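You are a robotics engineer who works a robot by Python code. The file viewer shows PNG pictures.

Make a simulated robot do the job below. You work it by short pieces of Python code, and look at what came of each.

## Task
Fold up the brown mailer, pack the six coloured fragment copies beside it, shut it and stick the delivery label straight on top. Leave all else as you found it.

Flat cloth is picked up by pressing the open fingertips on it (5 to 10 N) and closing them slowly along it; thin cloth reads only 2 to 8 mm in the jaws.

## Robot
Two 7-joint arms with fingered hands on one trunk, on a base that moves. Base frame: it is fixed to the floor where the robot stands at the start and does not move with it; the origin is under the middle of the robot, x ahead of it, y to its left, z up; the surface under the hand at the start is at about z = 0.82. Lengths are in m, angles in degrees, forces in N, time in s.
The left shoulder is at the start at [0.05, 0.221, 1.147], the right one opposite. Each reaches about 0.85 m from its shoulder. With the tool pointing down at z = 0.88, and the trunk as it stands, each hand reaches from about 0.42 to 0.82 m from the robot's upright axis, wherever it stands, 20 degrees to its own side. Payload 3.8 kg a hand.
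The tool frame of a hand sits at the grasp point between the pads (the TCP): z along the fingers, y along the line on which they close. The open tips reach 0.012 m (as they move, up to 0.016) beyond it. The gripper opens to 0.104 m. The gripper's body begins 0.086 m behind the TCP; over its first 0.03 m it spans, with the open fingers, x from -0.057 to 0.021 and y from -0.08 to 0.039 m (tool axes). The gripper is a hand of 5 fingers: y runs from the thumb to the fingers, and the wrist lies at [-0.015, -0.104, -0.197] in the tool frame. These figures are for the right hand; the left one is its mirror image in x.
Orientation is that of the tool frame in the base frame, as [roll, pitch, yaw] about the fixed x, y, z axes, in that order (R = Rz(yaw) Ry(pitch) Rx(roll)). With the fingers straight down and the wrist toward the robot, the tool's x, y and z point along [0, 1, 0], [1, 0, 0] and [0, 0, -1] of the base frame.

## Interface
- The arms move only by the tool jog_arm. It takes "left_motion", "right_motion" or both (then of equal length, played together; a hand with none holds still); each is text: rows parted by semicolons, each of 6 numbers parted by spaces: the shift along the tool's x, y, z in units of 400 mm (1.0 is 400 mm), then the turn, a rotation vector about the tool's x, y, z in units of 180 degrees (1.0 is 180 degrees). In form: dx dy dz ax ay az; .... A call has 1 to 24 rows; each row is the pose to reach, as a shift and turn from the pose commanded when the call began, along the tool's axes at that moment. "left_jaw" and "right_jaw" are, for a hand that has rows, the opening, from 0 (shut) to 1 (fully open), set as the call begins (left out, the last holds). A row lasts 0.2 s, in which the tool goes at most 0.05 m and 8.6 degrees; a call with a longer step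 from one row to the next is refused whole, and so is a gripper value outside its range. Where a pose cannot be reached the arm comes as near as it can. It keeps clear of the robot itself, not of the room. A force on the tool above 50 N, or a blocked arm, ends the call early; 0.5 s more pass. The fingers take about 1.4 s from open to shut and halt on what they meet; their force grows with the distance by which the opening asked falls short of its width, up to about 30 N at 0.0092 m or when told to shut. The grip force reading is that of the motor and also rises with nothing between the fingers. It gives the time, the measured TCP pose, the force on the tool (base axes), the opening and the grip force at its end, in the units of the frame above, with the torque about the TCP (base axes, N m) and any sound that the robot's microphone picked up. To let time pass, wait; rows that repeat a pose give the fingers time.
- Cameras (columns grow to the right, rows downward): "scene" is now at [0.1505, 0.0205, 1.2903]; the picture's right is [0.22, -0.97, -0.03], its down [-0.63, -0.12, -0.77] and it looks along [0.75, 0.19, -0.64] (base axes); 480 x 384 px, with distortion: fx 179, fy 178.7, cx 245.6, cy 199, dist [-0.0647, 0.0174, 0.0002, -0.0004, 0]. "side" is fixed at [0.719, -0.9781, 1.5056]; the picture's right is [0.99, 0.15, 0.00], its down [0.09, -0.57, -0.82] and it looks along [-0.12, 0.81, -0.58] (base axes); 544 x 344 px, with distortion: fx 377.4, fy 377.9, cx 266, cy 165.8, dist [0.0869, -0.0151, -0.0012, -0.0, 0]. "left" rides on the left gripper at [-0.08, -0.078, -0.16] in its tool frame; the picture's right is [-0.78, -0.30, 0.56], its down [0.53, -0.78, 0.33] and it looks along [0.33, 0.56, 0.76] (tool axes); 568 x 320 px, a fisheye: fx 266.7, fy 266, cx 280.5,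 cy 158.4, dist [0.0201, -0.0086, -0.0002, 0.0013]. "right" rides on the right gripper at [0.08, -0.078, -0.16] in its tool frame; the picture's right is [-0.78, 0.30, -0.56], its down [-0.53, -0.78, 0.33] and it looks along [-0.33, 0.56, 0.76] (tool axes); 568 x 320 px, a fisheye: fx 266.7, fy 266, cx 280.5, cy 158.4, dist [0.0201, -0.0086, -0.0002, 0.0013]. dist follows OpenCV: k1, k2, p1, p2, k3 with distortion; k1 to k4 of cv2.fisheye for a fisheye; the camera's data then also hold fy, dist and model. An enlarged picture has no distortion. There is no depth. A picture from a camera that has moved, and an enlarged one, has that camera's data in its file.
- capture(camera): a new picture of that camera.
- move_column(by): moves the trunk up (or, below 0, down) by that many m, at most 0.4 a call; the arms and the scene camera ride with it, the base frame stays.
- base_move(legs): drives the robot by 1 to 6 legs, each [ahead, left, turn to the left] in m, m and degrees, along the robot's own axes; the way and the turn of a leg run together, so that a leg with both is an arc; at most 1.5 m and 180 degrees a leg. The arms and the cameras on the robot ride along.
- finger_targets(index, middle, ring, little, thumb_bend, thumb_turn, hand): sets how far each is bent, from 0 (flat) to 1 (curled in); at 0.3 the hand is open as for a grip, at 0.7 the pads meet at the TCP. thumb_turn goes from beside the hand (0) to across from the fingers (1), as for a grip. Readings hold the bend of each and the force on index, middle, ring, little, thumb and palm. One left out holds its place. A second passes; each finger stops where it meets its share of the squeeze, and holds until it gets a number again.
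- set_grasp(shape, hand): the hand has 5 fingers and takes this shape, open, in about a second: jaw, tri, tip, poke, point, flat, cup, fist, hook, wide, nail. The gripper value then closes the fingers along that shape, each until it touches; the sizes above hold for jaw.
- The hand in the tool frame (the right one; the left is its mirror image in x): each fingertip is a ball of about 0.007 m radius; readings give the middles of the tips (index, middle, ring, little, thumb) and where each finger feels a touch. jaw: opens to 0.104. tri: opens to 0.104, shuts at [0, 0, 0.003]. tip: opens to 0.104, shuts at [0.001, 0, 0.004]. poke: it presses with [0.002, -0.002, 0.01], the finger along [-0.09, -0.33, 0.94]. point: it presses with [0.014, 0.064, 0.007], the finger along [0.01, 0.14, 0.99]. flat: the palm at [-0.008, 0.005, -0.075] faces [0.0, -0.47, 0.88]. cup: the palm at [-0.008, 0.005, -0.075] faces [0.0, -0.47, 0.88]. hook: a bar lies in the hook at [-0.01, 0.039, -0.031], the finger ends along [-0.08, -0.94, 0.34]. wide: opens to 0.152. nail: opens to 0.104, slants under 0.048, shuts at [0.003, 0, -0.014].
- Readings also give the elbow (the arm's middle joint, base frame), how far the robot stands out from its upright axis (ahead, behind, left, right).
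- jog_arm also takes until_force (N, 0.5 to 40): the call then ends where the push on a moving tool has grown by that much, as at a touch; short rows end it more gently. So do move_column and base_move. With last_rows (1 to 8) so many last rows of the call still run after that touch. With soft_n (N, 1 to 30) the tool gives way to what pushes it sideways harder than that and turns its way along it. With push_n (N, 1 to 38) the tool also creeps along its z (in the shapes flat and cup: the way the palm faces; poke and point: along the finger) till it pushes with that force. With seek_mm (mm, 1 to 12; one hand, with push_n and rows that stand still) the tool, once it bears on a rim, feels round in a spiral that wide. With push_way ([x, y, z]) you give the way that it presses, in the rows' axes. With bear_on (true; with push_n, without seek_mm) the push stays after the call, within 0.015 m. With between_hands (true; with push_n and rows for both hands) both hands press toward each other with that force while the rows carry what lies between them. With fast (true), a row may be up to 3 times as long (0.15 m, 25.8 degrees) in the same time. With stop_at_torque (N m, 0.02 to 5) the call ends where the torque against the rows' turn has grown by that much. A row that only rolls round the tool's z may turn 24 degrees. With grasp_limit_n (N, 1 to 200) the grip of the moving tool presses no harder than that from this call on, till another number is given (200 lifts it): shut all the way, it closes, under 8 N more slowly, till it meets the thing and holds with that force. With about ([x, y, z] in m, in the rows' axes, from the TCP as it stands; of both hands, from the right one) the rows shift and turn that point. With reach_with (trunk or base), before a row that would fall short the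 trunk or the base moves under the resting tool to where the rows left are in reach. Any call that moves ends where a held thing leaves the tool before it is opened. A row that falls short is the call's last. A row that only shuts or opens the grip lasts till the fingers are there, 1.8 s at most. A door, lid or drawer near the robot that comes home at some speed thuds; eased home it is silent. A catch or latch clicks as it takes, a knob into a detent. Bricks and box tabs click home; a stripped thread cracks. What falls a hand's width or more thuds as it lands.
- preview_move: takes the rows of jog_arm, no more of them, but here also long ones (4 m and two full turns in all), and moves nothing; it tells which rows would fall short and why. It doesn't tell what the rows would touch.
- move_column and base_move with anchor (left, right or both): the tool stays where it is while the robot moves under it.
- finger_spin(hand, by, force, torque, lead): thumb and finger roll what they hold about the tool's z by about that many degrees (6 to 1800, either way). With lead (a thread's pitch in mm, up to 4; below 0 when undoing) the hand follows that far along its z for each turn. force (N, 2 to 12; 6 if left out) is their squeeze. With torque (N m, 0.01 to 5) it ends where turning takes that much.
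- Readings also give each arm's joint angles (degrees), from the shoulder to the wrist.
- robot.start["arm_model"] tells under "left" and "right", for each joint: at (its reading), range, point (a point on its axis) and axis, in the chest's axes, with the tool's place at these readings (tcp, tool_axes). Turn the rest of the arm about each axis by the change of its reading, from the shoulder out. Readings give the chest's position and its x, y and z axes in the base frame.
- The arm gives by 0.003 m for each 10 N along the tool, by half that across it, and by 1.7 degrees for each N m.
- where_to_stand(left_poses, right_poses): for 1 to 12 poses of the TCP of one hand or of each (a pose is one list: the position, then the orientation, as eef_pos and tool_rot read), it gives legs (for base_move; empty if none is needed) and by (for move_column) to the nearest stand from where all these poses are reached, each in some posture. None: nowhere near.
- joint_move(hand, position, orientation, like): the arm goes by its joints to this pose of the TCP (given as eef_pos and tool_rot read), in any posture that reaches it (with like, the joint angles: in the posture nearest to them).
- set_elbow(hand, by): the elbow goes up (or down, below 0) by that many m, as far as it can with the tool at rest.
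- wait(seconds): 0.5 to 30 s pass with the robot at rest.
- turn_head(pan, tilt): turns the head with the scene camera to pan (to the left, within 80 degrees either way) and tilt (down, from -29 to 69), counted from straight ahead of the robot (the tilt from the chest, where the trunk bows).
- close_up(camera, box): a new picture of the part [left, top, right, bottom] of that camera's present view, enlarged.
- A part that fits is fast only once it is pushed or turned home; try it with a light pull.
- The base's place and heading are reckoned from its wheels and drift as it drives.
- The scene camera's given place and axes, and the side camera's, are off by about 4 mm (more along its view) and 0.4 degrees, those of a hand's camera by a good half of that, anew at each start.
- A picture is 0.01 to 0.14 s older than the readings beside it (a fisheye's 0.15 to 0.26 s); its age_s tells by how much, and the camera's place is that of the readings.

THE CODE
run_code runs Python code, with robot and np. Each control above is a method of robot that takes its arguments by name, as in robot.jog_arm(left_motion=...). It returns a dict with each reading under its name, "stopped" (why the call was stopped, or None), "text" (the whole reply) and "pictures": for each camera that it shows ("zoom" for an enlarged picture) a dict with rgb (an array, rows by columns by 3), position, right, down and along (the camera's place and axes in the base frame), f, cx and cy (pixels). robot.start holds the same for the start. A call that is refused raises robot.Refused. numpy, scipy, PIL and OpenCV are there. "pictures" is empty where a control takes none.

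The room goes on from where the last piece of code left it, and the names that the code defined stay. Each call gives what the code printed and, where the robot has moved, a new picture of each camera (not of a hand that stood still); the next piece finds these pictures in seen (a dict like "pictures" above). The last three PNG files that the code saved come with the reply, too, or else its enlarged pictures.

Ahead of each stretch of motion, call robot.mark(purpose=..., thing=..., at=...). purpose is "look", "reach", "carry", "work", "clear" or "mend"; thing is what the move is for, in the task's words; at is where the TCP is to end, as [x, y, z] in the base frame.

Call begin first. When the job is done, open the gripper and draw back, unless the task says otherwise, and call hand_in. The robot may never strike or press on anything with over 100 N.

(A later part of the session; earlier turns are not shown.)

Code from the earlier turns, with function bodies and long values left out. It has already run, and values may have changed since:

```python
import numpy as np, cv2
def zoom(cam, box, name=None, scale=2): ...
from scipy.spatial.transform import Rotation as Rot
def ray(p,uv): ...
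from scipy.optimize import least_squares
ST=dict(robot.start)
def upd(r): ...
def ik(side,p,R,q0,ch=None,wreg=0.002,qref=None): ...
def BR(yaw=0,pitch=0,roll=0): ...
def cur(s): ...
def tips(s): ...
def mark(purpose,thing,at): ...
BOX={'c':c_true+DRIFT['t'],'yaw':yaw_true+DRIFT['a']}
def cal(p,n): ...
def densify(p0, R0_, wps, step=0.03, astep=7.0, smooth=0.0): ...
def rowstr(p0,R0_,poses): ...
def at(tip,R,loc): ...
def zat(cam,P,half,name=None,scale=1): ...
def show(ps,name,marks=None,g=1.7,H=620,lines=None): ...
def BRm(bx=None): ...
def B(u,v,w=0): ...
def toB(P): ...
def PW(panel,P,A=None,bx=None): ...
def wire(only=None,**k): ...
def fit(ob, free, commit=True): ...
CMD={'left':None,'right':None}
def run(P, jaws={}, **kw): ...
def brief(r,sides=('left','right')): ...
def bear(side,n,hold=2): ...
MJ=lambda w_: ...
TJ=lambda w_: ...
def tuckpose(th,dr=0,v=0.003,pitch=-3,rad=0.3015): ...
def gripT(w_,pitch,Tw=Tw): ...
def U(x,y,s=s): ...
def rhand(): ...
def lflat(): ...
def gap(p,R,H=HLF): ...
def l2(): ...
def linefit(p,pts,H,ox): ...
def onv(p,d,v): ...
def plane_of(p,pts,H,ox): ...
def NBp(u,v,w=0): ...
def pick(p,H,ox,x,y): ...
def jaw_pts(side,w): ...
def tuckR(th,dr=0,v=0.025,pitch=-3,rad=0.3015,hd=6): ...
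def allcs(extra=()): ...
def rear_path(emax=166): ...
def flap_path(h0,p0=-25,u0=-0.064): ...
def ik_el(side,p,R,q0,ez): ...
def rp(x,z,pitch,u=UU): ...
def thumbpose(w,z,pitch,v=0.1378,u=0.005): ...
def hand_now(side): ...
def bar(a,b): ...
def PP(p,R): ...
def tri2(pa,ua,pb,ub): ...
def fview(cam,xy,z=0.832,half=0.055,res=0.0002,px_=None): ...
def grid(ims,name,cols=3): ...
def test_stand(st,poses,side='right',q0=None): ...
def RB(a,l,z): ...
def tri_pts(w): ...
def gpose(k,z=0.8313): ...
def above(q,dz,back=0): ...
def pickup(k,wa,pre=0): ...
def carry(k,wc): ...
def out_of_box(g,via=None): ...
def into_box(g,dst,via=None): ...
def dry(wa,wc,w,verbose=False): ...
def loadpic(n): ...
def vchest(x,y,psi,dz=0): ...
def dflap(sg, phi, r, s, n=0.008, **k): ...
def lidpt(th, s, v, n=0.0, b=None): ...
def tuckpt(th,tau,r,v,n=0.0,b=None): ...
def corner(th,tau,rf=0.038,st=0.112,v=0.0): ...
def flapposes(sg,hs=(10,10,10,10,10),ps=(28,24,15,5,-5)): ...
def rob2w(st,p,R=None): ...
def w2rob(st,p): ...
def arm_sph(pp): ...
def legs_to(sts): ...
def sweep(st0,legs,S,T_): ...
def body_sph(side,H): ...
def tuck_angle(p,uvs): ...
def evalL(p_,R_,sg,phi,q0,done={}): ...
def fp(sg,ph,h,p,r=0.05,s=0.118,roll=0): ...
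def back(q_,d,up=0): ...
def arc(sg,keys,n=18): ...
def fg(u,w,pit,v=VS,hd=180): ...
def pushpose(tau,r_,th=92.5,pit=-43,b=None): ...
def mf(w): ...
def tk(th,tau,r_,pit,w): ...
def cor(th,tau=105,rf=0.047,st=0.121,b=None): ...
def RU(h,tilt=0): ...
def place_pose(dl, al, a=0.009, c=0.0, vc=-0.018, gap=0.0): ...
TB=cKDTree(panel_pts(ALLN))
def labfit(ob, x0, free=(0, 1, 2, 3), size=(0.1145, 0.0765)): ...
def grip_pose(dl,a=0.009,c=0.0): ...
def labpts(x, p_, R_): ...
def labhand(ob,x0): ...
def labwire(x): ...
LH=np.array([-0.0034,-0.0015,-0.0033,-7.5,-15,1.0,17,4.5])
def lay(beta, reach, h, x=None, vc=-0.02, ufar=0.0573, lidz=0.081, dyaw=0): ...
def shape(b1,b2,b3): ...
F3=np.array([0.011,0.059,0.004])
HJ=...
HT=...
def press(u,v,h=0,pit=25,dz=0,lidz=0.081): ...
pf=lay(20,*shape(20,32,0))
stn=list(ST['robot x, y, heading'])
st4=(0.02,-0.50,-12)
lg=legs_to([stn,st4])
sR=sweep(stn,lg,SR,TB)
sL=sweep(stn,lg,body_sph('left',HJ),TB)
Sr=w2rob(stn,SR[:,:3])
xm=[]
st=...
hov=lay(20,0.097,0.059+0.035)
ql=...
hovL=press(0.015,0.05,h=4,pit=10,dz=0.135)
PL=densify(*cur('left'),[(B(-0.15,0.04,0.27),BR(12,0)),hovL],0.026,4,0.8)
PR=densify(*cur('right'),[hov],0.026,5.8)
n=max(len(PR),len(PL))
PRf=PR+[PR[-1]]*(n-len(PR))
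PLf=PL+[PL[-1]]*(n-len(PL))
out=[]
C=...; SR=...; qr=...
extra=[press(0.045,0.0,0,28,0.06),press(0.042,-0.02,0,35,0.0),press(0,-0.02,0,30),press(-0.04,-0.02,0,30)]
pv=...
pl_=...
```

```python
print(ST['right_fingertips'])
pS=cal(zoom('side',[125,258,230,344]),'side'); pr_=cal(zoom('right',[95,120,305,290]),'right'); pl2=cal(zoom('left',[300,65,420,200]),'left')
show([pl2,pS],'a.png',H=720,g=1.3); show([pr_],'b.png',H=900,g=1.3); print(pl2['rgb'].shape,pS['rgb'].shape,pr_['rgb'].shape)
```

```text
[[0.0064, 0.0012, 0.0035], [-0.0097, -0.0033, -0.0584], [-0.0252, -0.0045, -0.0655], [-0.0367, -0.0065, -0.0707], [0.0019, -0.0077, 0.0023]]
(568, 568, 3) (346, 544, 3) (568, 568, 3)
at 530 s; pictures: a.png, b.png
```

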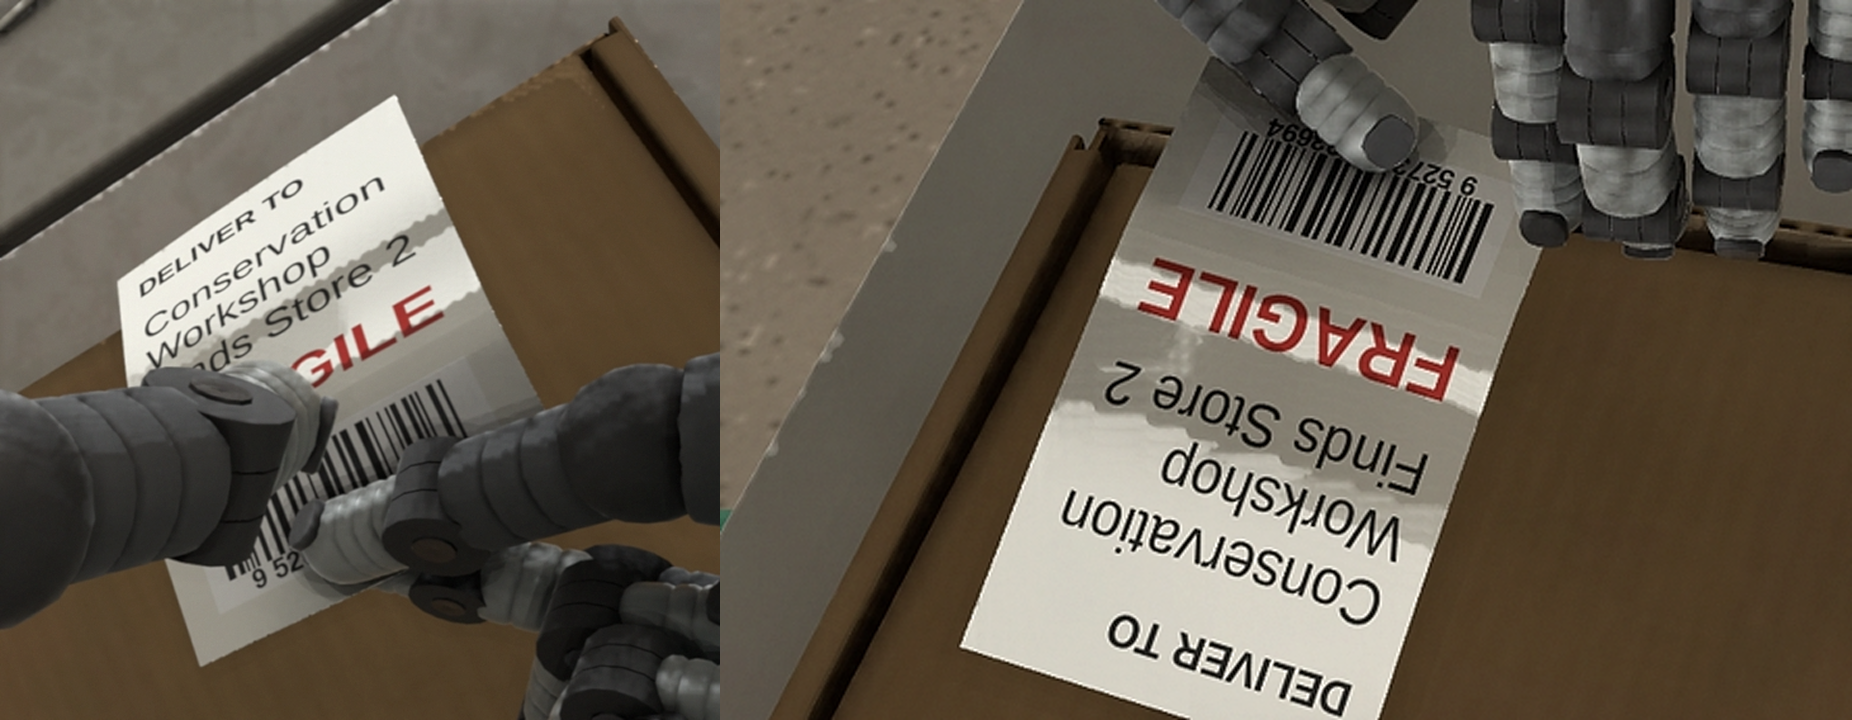

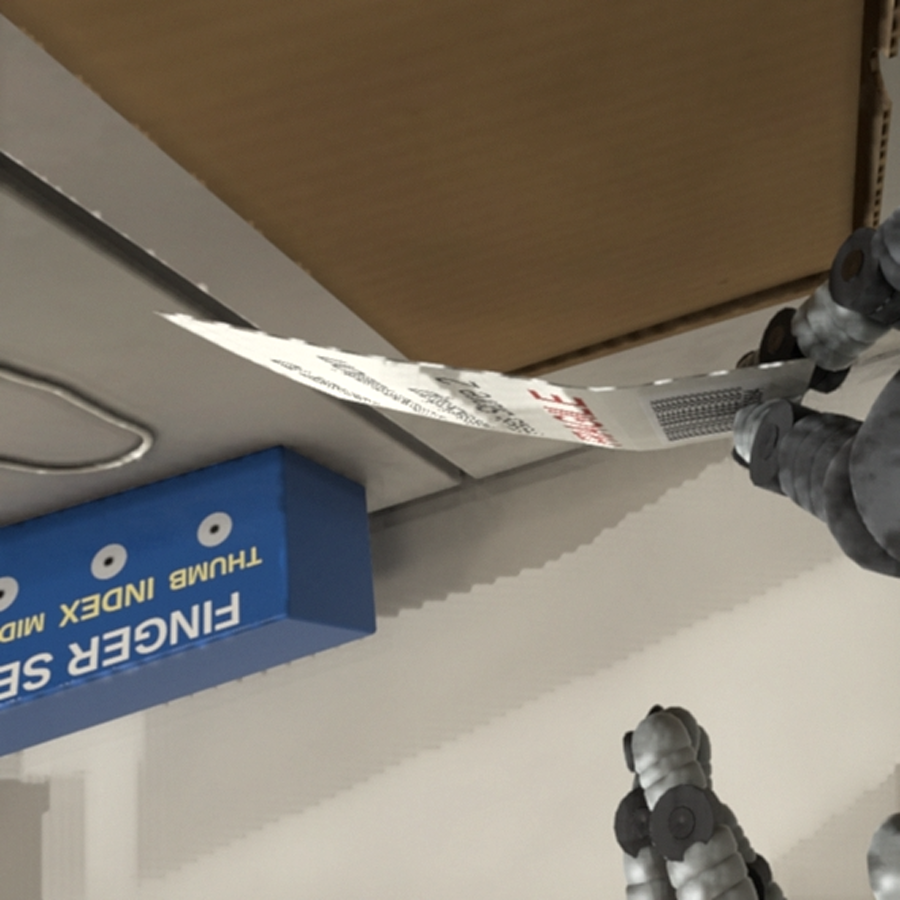

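```python
Pc=PW('front',(-0.165,-0.1263))[0]; d=ray(pS,pick(pS,720,720,1102,121))[0]; off=(Pc-pS['position'])-d*((Pc-pS['position'])@d); print('side off',np.round(off,4)); pS['position']=pS['position']+off
def labhand(ob,x0,hw=0.3):
    p_,R_=cur('right'); T=tips('right'); gpt=(T[0]+T[4])/2
    def f(x):
        C,E=labpts(x,p_,R_); return np.r_[np.concatenate([np.cross(C[k]-p['position'],ray(p,uv)[0])*1000*w for p,uv,k,w in ob]),(gpt-C['R0'])@E[:,2]*500,(x[7]-x[6]/4)*hw]
    s=least_squares(f,x0,x_scale=[.001]*3+[1]*5); C,E=labpts(s.x,p_,R_)
    print(np.round(s.x[:3],4),np.round(s.x[3:],1),'res',np.round(np.linalg.norm(s.fun[:-2].reshape(-1,3),axis=1),1),'grip in label',np.round((gpt-(C['R0']+C['L0'])/2)@E,4))
    print('near strip in box frame (roll,pitch,yaw)',np.round((BRm().inv()*Rot.from_matrix(E)).as_euler('xyz',degrees=True),1),{k:np.round(toB(v),3).tolist() for k,v in C.items() if k[1] in '03'}); return s.x
ob=[(pl2,pick(pl2,720,0,*uv),k_,1) for uv,k_ in (((396,95),'R3'),((118,284),'L3'),((200,666),'L0'))]+[(pS,pick(pS,720,720,*uv),k_,.5) for uv,k_ in (((960,647),'R3'),((1211,58),'R0'))]+[(pr_,pick(pr_,900,0,*uv),k_,w_) for uv,k_,w_ in (((160,313),'R3',1),((815,360),'R0',1),((580,389),'R1',.6),((625,449),'L1',.6))]
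LH=labhand(ob,LH)
ob2=[(pl_,pick(pl_,900,0,*uv),pn,P) for uv,pn,P in [((567,137),'oR',(0.086,-0.211)),((146,882),'front',(-0.165,0.1263)),((128,860),'oL',(-0.086,0.211)),((160,850),'lid',(0.332,0.118))]]
fit(ob2,['x','y','yaw'],commit=False); print(BOX)
show([pl2,pS],'a.png',H=720,g=1.3,lines=labwire(LH)+wire(only=['lid','front','oR'])); show([pr_],'b.png',H=700,g=1.3,lines=labwire(LH)+wire(only=['lid']))
```

```text
side off [-0.004  -0.002   0.0004]
[-0.001   0.0003 -0.0012] [-15.2 -28.   -1.   18.3   5.1] res [1.2 0.6 1.1 1.7 1.4 1.6 0.1 1.5 2.5] grip in label [0.0074 0.0005 0.0002]
near strip in box frame (roll,pitch,yaw) [-9.4  7.5 -3.4] {'R0': [-0.037, -0.059, 0.18], 'L0': [-0.034, 0.017, 0.168], 'R3': [0.067, -0.069, 0.14], 'L3': [0.07, 0.006, 0.127]}
fit {'c': array([ 0.5616, -0.6239,  0.8222]), 'yaw': -92.82, 'pitch': 0.0, 'roll': 0.0} {} res [0.6 1.4 3.1 1.5]
{'c': array([ 0.5581, -0.6259,  0.8222]), 'yaw': np.float64(-92.30901406552512), 'pitch': 0, 'roll': 0}
at 530 s; pictures: a.png, b.png
```

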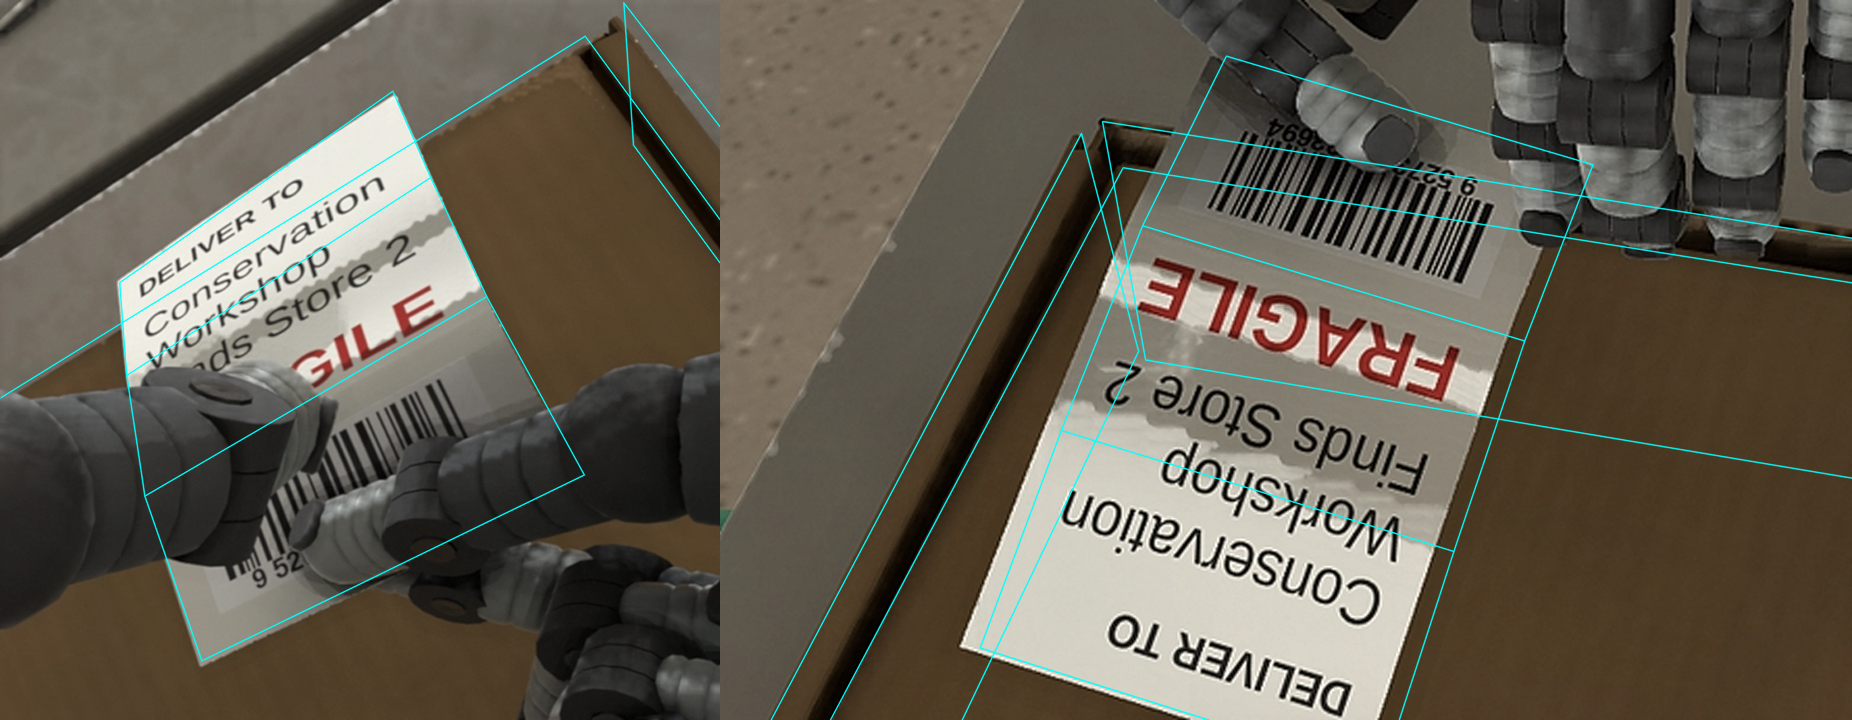

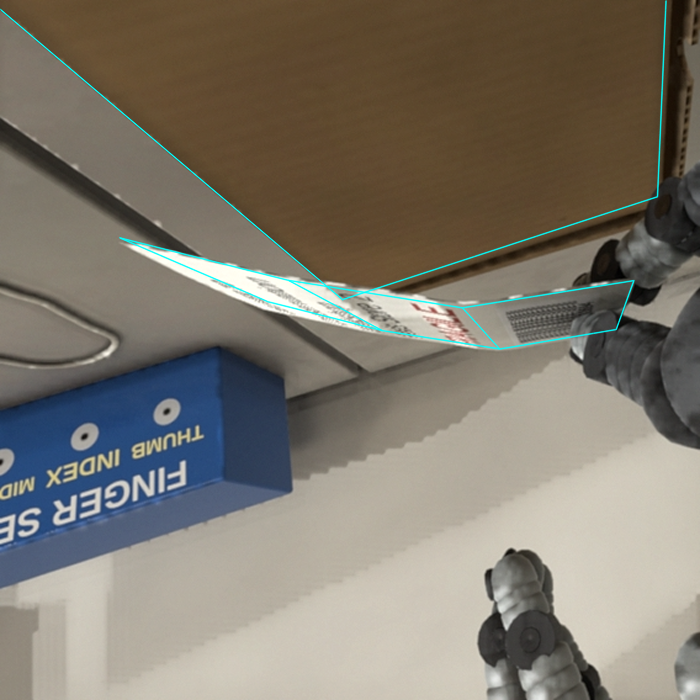

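```python
BOX['c']=np.array([0.5595,-0.625,0.8222]); BOX['yaw']=-92.5
r0,h0=shape(11,29,34); print(r0,h0)
P1_=lay(11,r0,h0+0.009,lidz=0.0815); fin=lay(11,r0,0.034,lidz=0.0815)
P=fin[0]+HT[:,:3]@fin[1].T; print('hand low over lid',np.round(toB(P)[:,2]-HT[:,3]-0.0815,3),np.round(toB(P)[:,0],3))
L1_=press(0.046,-0.012,h=2,pit=33,dz=0.058,lidz=0.0815)
PR=densify(*cur('right'),[P1_],0.012,3); PL=densify(*cur('left'),[(press(0.042,0.015,h=3,pit=25,dz=0.095)),L1_],0.025,4.5,0.6)
n=max(len(PR),len(PL)); PRf=PR+[PR[-1]]*(n-len(PR)); PLf=PL+[PL[-1]]*(n-len(PL)); out=[]; qr=ST['right_joint angles']
for a,b_ in zip(PRf+[fin],PLf+[press(0.042,-0.02,0,35,0)]):
    qr,e1,_,pr=ik('right',*a,qr); SR=np.vstack([np.c_[a[0]+HT[:,:3]@a[1].T,HT[:,3]],arm_sph(pr)]); SL=np.c_[b_[0]+HJ[:,:3]@b_[1].T,HJ[:,3]]
    out.append(round(float((np.linalg.norm(SL[:,None,:3]-SR[None,:,:3],axis=2)-SL[:,3][:,None]-SR[:,3][None]).min()),3))
pv=robot.preview_move(left_motion=rowstr(*cur('left'),PLf+[press(0.042,-0.02,0,35,0)]),right_motion=rowstr(*cur('right'),PRf+[fin]))['text']; print(n,out,pv[:200])
if min(out)>0.015 and pv.startswith('every'):
    mark('carry','delivery label',P1_[0])
    r=run({'left':PL,'right':PR}); brief(r); print(ST['right_fingertips'],np.round((cur('right')[0]-P1_[0])*1000,1),np.round(toB(tips('left')),3))
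    pl2=zat('left',B(0,-0.02,0.10),85); pr_=cal(zoom('right',[95,100,315,290]),'right'); pS=cal(zoom('side',[125,258,230,344]),'side'); pS['position']=pS['position']+off
    show([pl2,pS],'a.png',H=720,g=1.4,lines=labwire(LH)); show([pr_],'b.png',H=800,g=1.4,lines=labwire(LH))
```

```text
0.10248835700992354 0.047128639645406825
hand low over lid [0.015 0.031 0.002 0.051 0.058 0.005 0.051 0.083 0.07  0.092 0.03  0.012 0.025 0.047] [-0.043 -0.038 -0.075 -0.037 -0.049 -0.092 -0.121 -0.106 -0.08  -0.083 -0.022 -0.084 -0.096 -0.106]
6 [0.035, 0.04, 0.047, 0.053, 0.047, 0.043, 0.03] every row is in reach
left fingertips at the last pose, as now bent (base frame): [[0.521, -0.666, 0.913], [0.538, -0.666, 0.912], [0.554, -0.67, 0.915], [0.57, -0.679, 0.932], [0.464, -0.631, 0.963]]
t 531.4 stopped None
  left [0.5346, -0.623, 1.0068] [-146.8, -0.3, -0.3] F [0.4, -0.4, 0.1] w 0.0682 g 0.1 ff [0.0, 0.0, 0.0, 0.1, 0.0, 0.0] q [97, 4, -72, 62, 81, -102, -22]
  right [0.5413, -0.5806, 0.9586] [-99.5, 40.4, -127.6] F [-0.2, 0.3, 0.5] w 0.0 g 9.9 ff [9.6, 0.0, 0.0, 0.0, 10.2, 0.0] q [79, 20, -86, 114, 16, -87, -46]
  > right_touch: [[0.0046, -0.0041, 0.0034], -, -, -, [0.0052, -0.0035, 0.0033]]
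[[0.0079, 0.0002, 0.0031], [-0.0097, -0.0033, -0.0584], [-0.0252, -0.0045, -0.0655], [-0.0367, -0.0065, -0.0707], [0.0019, -0.0077, 0.0023]] [-0.7 -0.2 -0.7] [[ 0.046 -0.029  0.15 ]
 [ 0.046 -0.012  0.149]
 [ 0.048  0.004  0.152]
 [ 0.055  0.022  0.17 ]
 [ 0.019 -0.089  0.199]]
at 531 s; pictures: scene, right, left, side, a.png, b.png
```

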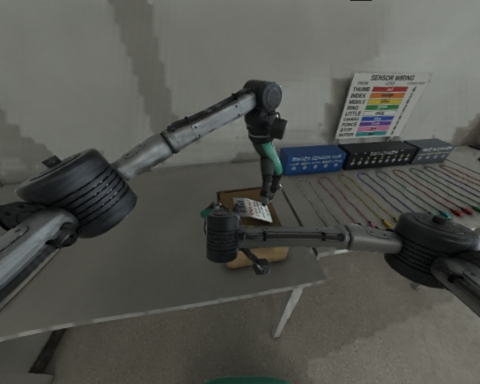

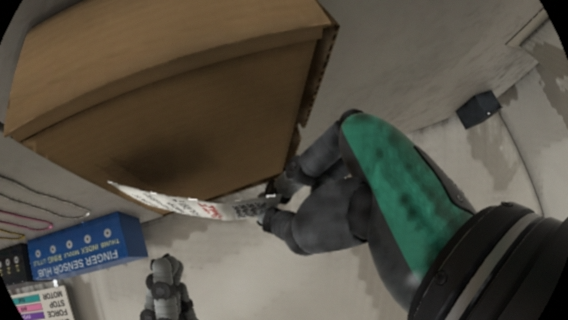

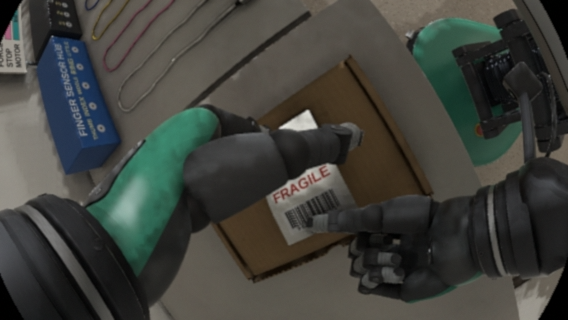

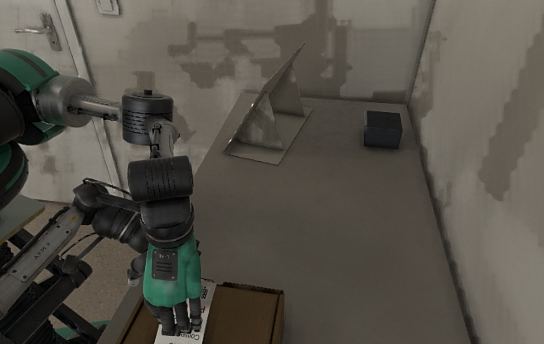

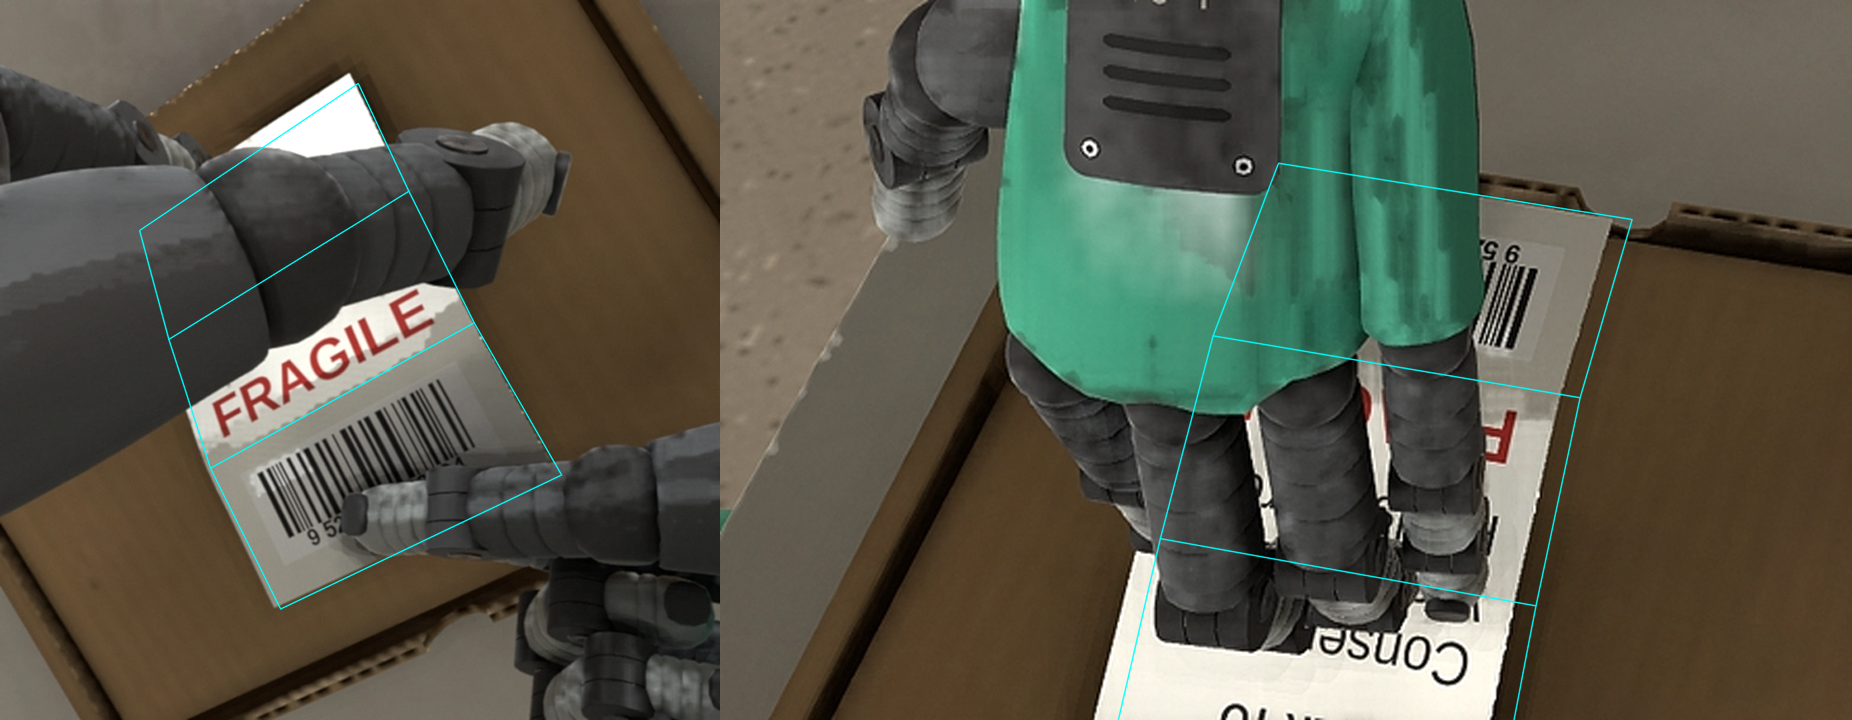

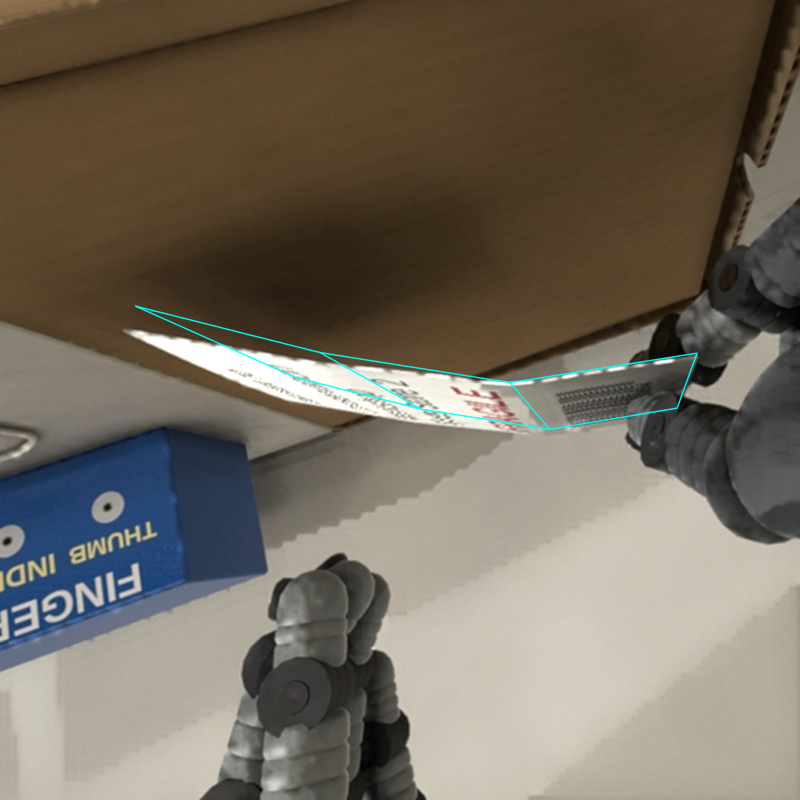

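```python
ps_=cal(zoom('scene',[215,183,290,243]),'scene')
show([ps_],'a.png',H=900,g=1.5,lines=wire(only=['lid','oL']))
```

```text
at 531 s; pictures: a.png
```

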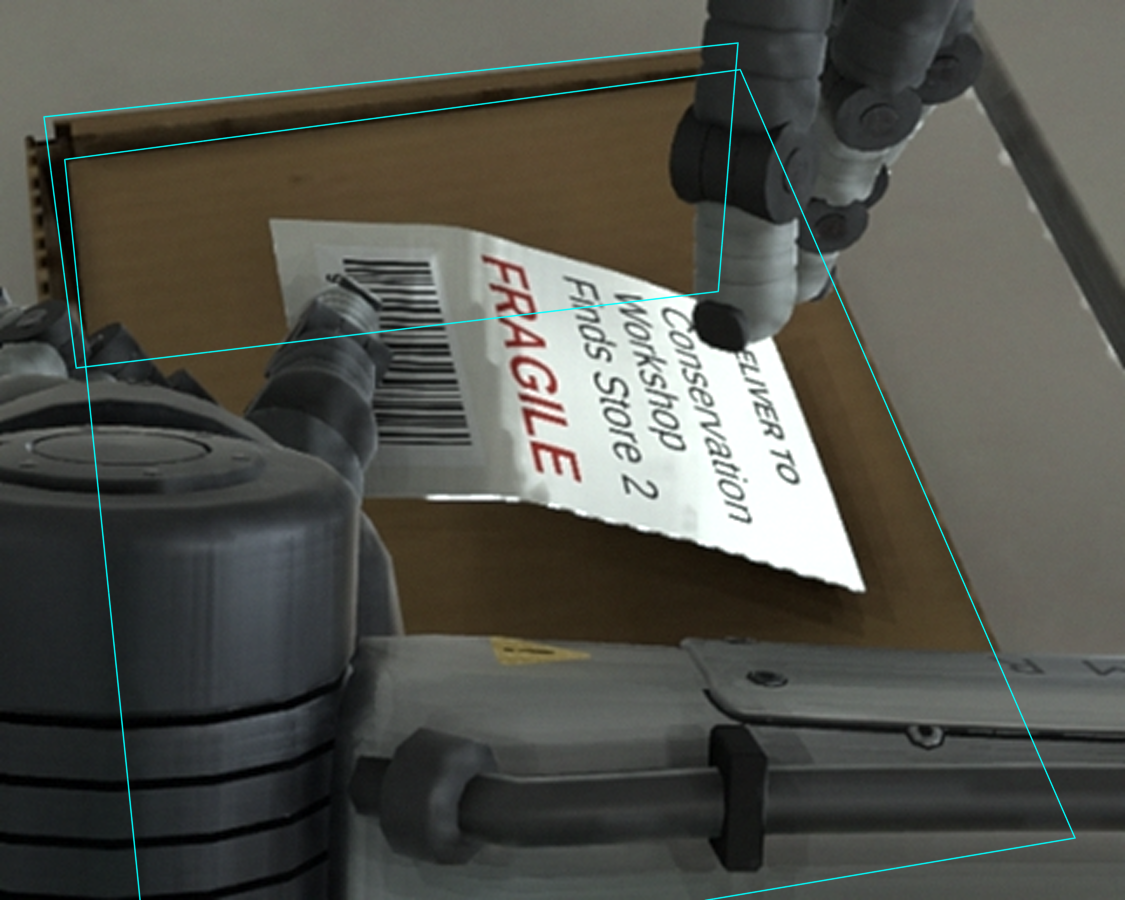

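```python
BOX['c']=np.array([0.5585,-0.6255,0.8222]); BOX['yaw']=-92.4
def labhand2(ob,lines,x0,hw=0.3):
    p_,R_=cur('right'); T=tips('right'); gpt=(T[0]+T[4])/2
    def f(x):
        C,E=labpts(x[:8],p_,R_); o=[]
        for p,uv,k,w in ob: o+=list(np.cross(C[k]-p['position']-x[8+3*cams.index(id(p)):11+3*cams.index(id(p))],ray(p,uv)[0])*1000*w)
        for p,uv,(k1,k2),w in lines:
            n=np.cross(C[k2]-C[k1],ray(p,uv)[0]); o.append((C[k1]-p['position']-x[8+3*cams.index(id(p)):11+3*cams.index(id(p))])@n/np.linalg.norm(n)*1000*w)
        return np.r_[o,(gpt-C['R0'])@E[:,2]*300,(x[7]-x[6]/4)*hw,x[8:]*200]
    cams=list(dict.fromkeys([id(o[0]) for o in ob]))
    s=least_squares(f,np.r_[x0,np.zeros(3*len(cams))],x_scale=[.001]*3+[1]*5+[.001]*3*len(cams)); C,E=labpts(s.x[:8],p_,R_)
    print(np.round(s.x[:3],4),np.round(s.x[3:8],1),'rms',np.round(np.sqrt((s.fun**2).mean()),2),'cam',np.round(s.x[8:]*1000,1))
    print('near strip in box frame (roll,pitch,yaw)',np.round((BRm().inv()*Rot.from_matrix(E)).as_euler('xyz',degrees=True),1),{k:np.round(toB(v),4).tolist() for k,v in C.items() if k[1] in '03'}); return s.x[:8]
ob=[(ps_,pick(ps_,900,0,*uv),k_,w_) for uv,k_,w_ in (((270,219),'L0',1),((466,228),'L1',.4),((864,591),'R3',1),((524,498),'R1',.4))]+[(pl2,pick(pl2,720,0,*uv),k_,1) for uv,k_ in (((350,73),'R3'),((275,606),'L0'))]+[(pr_,pick(pr_,800,0,*uv),k_,w_) for uv,k_,w_ in (((124,330),'R3',1),((697,357),'R0',1),((516,387),'R1',.4))]
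ln=[(ps_,pick(ps_,900,0,774,338),('R3','L3'),1.5),(ps_,pick(ps_,900,0,286,322),('R0','L0'),1),(pl2,pick(pl2,720,0,236,147),('R3','L3'),1.5),(pl2,pick(pl2,720,0,385,557),('R0','L0'),1),(pl2,pick(pl2,720,0,545,458),('R0','R1'),1),(pl2,pick(pl2,720,0,187,411),('L1','L2'),1),(pl2,pick(pl2,720,0,380,142),('R2','R3'),1),(pr_,pick(pr_,800,0,230,382),('R3','L3'),1),(ps_,pick(ps_,900,0,690,292),('L2','L3'),1)]
LH=labhand2(ob,ln,LH)
show([ps_,pl2],'a.png',H=720,g=1.4,lines=labwire(LH))
```

```text
[-0.     -0.0003 -0.0006] [-13.2 -28.4  -1.7  15.5   4.2] rms 0.3 cam [ 1.1  0.6  3.  -0.9 -0.2 -0.6 -0.2 -0.4 -2. ]
near strip in box frame (roll,pitch,yaw) [ 1.5 10.3 -0.9] {'R0': [-0.0451, -0.0579, 0.1357], 'L0': [-0.0435, 0.0186, 0.1378], 'R3': [0.0599, -0.059, 0.0932], 'L3': [0.0615, 0.0175, 0.0952]}
at 531 s; pictures: a.png
```

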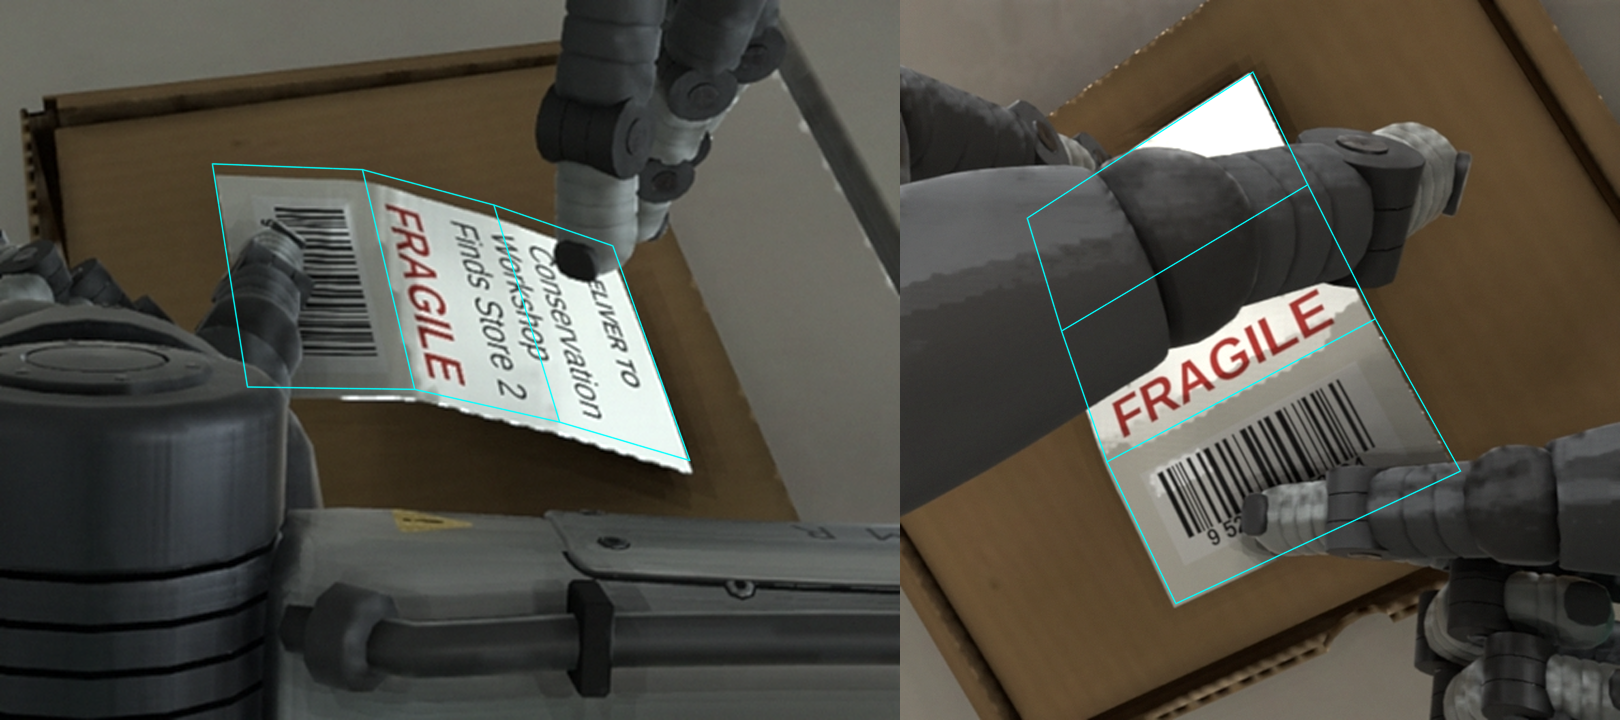

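```python
def press(u,v,h=0,pit=33,dz=0,lidz=0.0815,roll=-4): return at(B(u,v,lidz+0.0075+dz),BR(h,pit,roll),F3)
r0,h0=shape(11,26.5,30.7)
PR=[lay(11,r0,h0+0.005,lidz=0.0815),lay(11,r0,h0,lidz=0.0815),lay(11.5,r0-0.001,h0-0.003,lidz=0.0815),lay(12,r0-0.002,0.039,lidz=0.0815),lay(12,r0-0.003,0.038,lidz=0.0815)]
PL=[press(0.045,-0.015,dz=0.048,roll=-2),press(0.044,-0.018,dz=0.036),press(0.043,-0.02,dz=0.022),press(0.042,-0.02,dz=0.010),press(0.042,-0.02,dz=0.002)]
mark('work','delivery label, stuck on the lid',PL[-1][0])
r=run({'left':PL,'right':PR}); brief(r); print(np.round(toB(tips('left'))[:3],4),ST['right_fingertips'][0],ST['right_fingertips'][4])
ps_=cal(zoom('scene',[215,183,290,243]),'scene'); pl2=zat('left',B(0,-0.02,0.09),100); pr_=cal(zoom('right',[60,90,320,290]),'right')
TGT=np.array([B(u,v,0.0815) for u,v in ((-0.0573,-0.0583),(0.0573,-0.0583),(0.0573,0.0183),(-0.0573,0.0183),(-0.0573,-0.0583))])
show([ps_,pl2],'a.png',H=720,g=1.4,lines=[TGT]); show([pr_],'b.png',H=800,g=1.4,lines=[TGT])
```

```text
t 533.0 stopped None
  left [0.529, -0.6192, 0.9482] [-147.0, 4.3, -2.5] F [-0.5, -0.2, 0.5] w 0.0688 g 0.0 ff [0.0, 0.4, 0.1, 0.0, 0.0, 0.1] q [90, 5, -73, 61, 81, -99, -26]
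  right [0.5403, -0.5813, 0.9407] [-102.0, 41.1, -128.0] F [0.7, -0.3, -0.8] w 0.0 g 9.9 ff [9.8, 0.1, 0.1, 0.0, 10.1, 0.1] q [77, 21, -86, 113, 16, -84, -46]
  > left_touch: [-, [0.0153, 0.0624, 0.0128], -, -, -]
  > right_touch: [[0.0046, -0.0027, 0.003], -, -, -, [0.0047, -0.0028, 0.0033]]
[[ 0.042  -0.0388  0.0923]
 [ 0.0422 -0.0213  0.09  ]
 [ 0.0452 -0.0055  0.0918]] [0.0079, 0.0002, 0.0031] [0.0019, -0.0077, 0.0023]
at 533 s; pictures: scene, right, left, side, a.png, b.png
```

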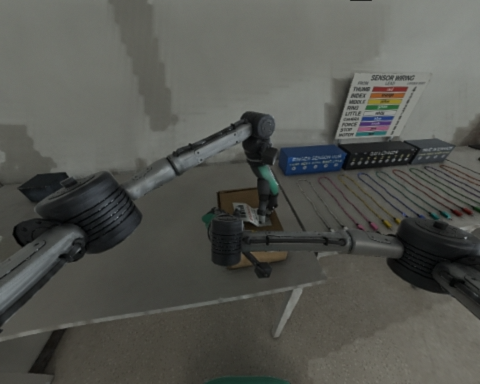

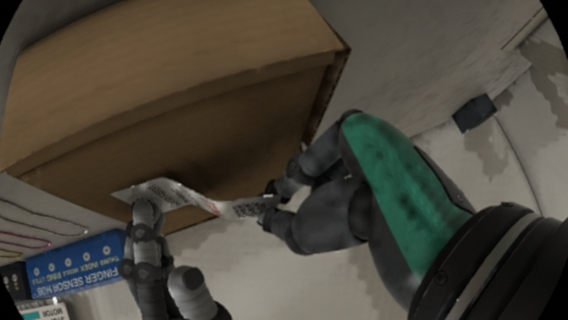

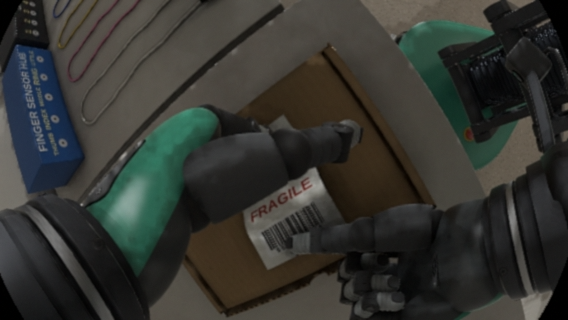

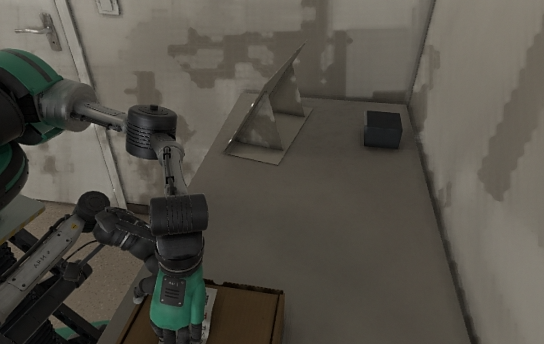

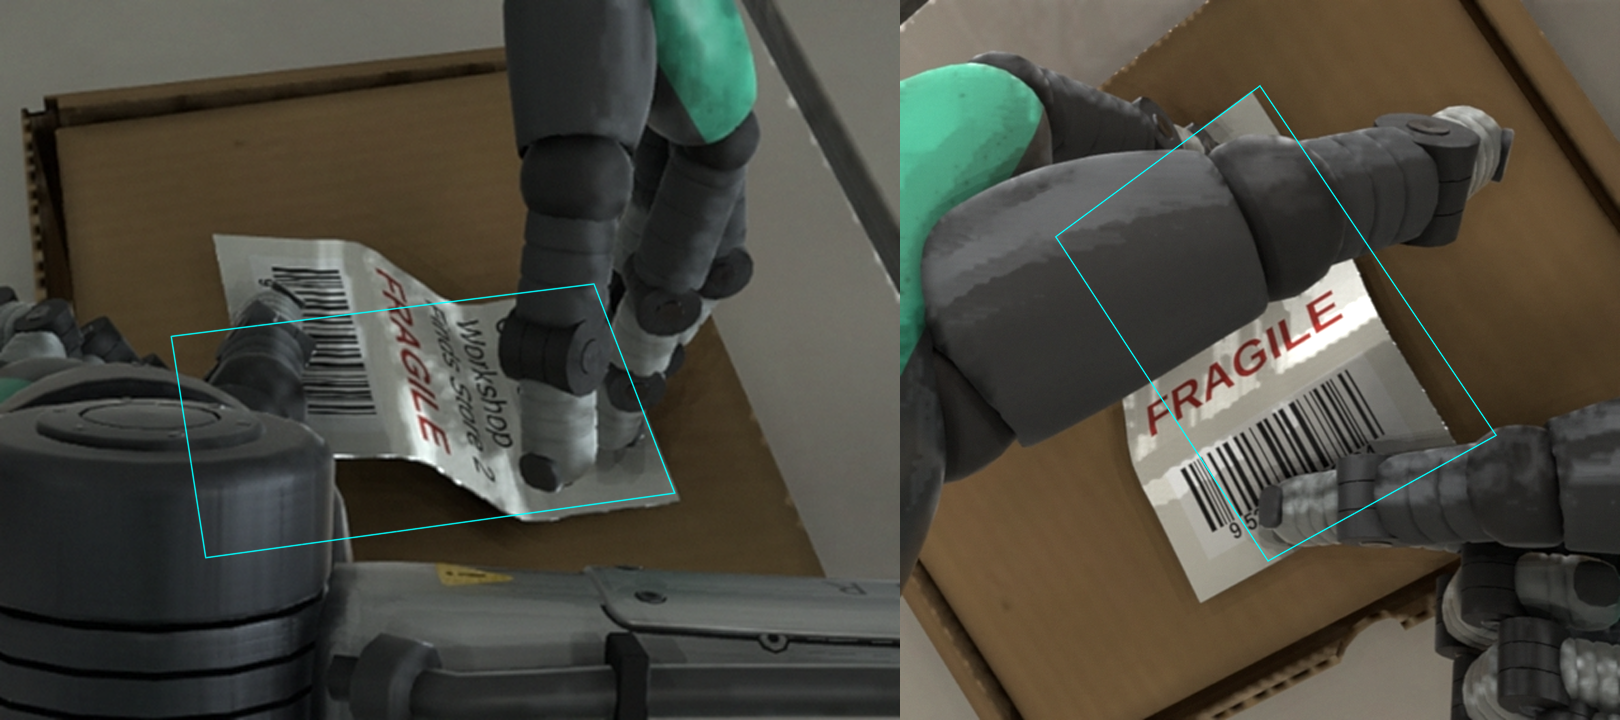

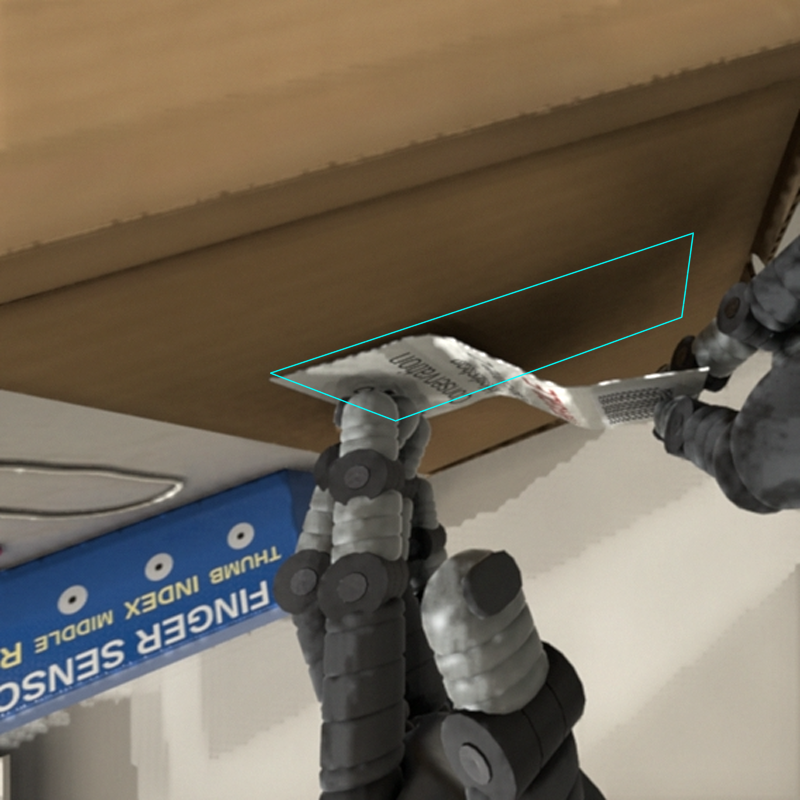

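```python
mark('work','delivery label, stuck on the lid',cur('left')[0])
r=bear('left',10,hold=2); print(np.round(toB(tips('left'))[:3],4))
p_,R_=cur('right'); q=ST['right_joint angles']; W0=ik('right',p_,R_,q)[3][5]
def swing(a,dz,dx=0):
    Rz=Rot.from_euler('z',a,degrees=True).as_matrix(); return (W0+Rz@(p_-W0)+[dx,0,dz],Rz@R_)
PR=[swing(0,0.002),swing(3,0.004,-0.002),swing(8,0.006,-0.006),swing(15,0.010,-0.010),swing(23,0.016,-0.012),swing(31,0.022,-0.012),swing(39,0.028,-0.010),swing(45,0.032,-0.008)]
print([np.round(toB(a),3).tolist() for a,_ in PR])
HO=HT.copy(); HO[0,1]+=0.012; HO[1,1]-=0.012
qr,e1,_,pr=ik('right',*PR[-1],q); SR=np.vstack([np.c_[PR[-1][0]+HO[:,:3]@PR[-1][1].T,HO[:,3]],arm_sph(pr)]); print(e1,np.round(qr))
for u in (0,-0.038):
    b_=press(u,-0.02,0,36); ql,e2,_,pl=ik('left',*b_,ST['left_joint angles']); SL=np.vstack([np.c_[b_[0]+HJ[:,:3]@b_[1].T,HJ[:,3]],arm_sph(pl)])
    print(u,e2,round(float((np.linalg.norm(SL[:,None,:3]-SR[None,:,:3],axis=2)-SL[:,3][:,None]-SR[:,3][None]).min()),3))
pv=robot.preview_move(right_motion=rowstr(p_,R_,PR))['text']; print(pv[:200])
if pv.startswith('every') and ST['left_wrist_force'][2]>5:
    mark('clear','delivery label',PR[-1][0])
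    r=run({'right':PR},{'right':0.22}); brief(r)
ps_=cal(zoom('scene',[205,175,300,251]),'scene'); pl2=zat('left',B(0,-0.02,0.09),100); pr_=zat('right',B(0,-0.02,0.09),110)
show([ps_,pl2],'a.png',H=720,g=1.4,lines=[TGT]); show([pr_],'b.png',H=800,g=1.4)
```

```text
t 534.1 stopped None
  left [0.5299, -0.6211, 0.9469] [-147.8, 4.0, -2.3] F [1.3, 2.6, 10.5] w 0.0688 g 5.2 ff [0.0, 9.6, 0.0, 0.0, 0.0, 0.1] q [90, 6, -72, 62, 80, -98, -26]
  > left_mean force: [-0.25, 0.13, 6.08]
  > left_still pressing with: 10
  > left_touch: [-, [0.015, 0.0589, 0.012], -, -, -]
  > right_mean force: [0.12, -0.6, -0.58]
  > right_touch: [[0.0057, -0.0027, 0.0025], -, -, -, [0.0056, -0.0037, 0.0034]]
   err mm [ 0.9 -1.9 -1.3] rows 3
[[ 0.0444 -0.0374  0.0916]
 [ 0.0425 -0.0195  0.0902]
 [ 0.0478 -0.0032  0.0907]]
[[-0.044, -0.02, 0.12], [-0.053, -0.021, 0.122], [-0.07, -0.024, 0.124], [-0.093, -0.028, 0.128], [-0.119, -0.035, 0.134], [-0.144, -0.042, 0.14], [-0.168, -0.052, 0.146], [-0.185, -0.06, 0.15]]
4.530860797523358e-06 [ 83.  22. -87. 117.  37. -52. -76.]
0 1.4368502524497988e-06 0.05
-0.038 2.8934326320804867e-06 0.044
every row is in reach
right fingertips at the last pose, as now bent (base frame): [[0.51, -0.441, 0.967], [0.452, -0.447, 0.991], [0.443, -0.438, 1.003], [0.439, -0.431, 1.013], [0.512, -0.443, 0.977
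t 536.9 stopped None
  left [0.5292, -0.6184, 0.946] [-147.9, 4.0, -2.5] F [-2.8, 4.3, 11.2] w 0.0688 g 5.1 ff [0.0, 11.2, 0.0, 0.1, 0.1, 0.0] q [90, 6, -72, 62, 80, -98, -26]
  right [0.5071, -0.436, 0.973] [-102.2, 41.4, -83.2] F [0.8, 0.2, -0.5] w 0.0206 g 0.1 ff [0.9, 0.0, 0.0, 0.0, 0.0, 0.0] q [83, 21, -87, 116, 37, -52, -76]
  > left_still pressing with: 10
  > left_touch: [-, [0.0157, 0.0604, 0.0106], -, -, -]
  > right_touch: [[0.0004, 0.0108, 0.0036], -, -, -, -]
at 537 s; pictures: scene, right, left, side, a.png, b.png
```

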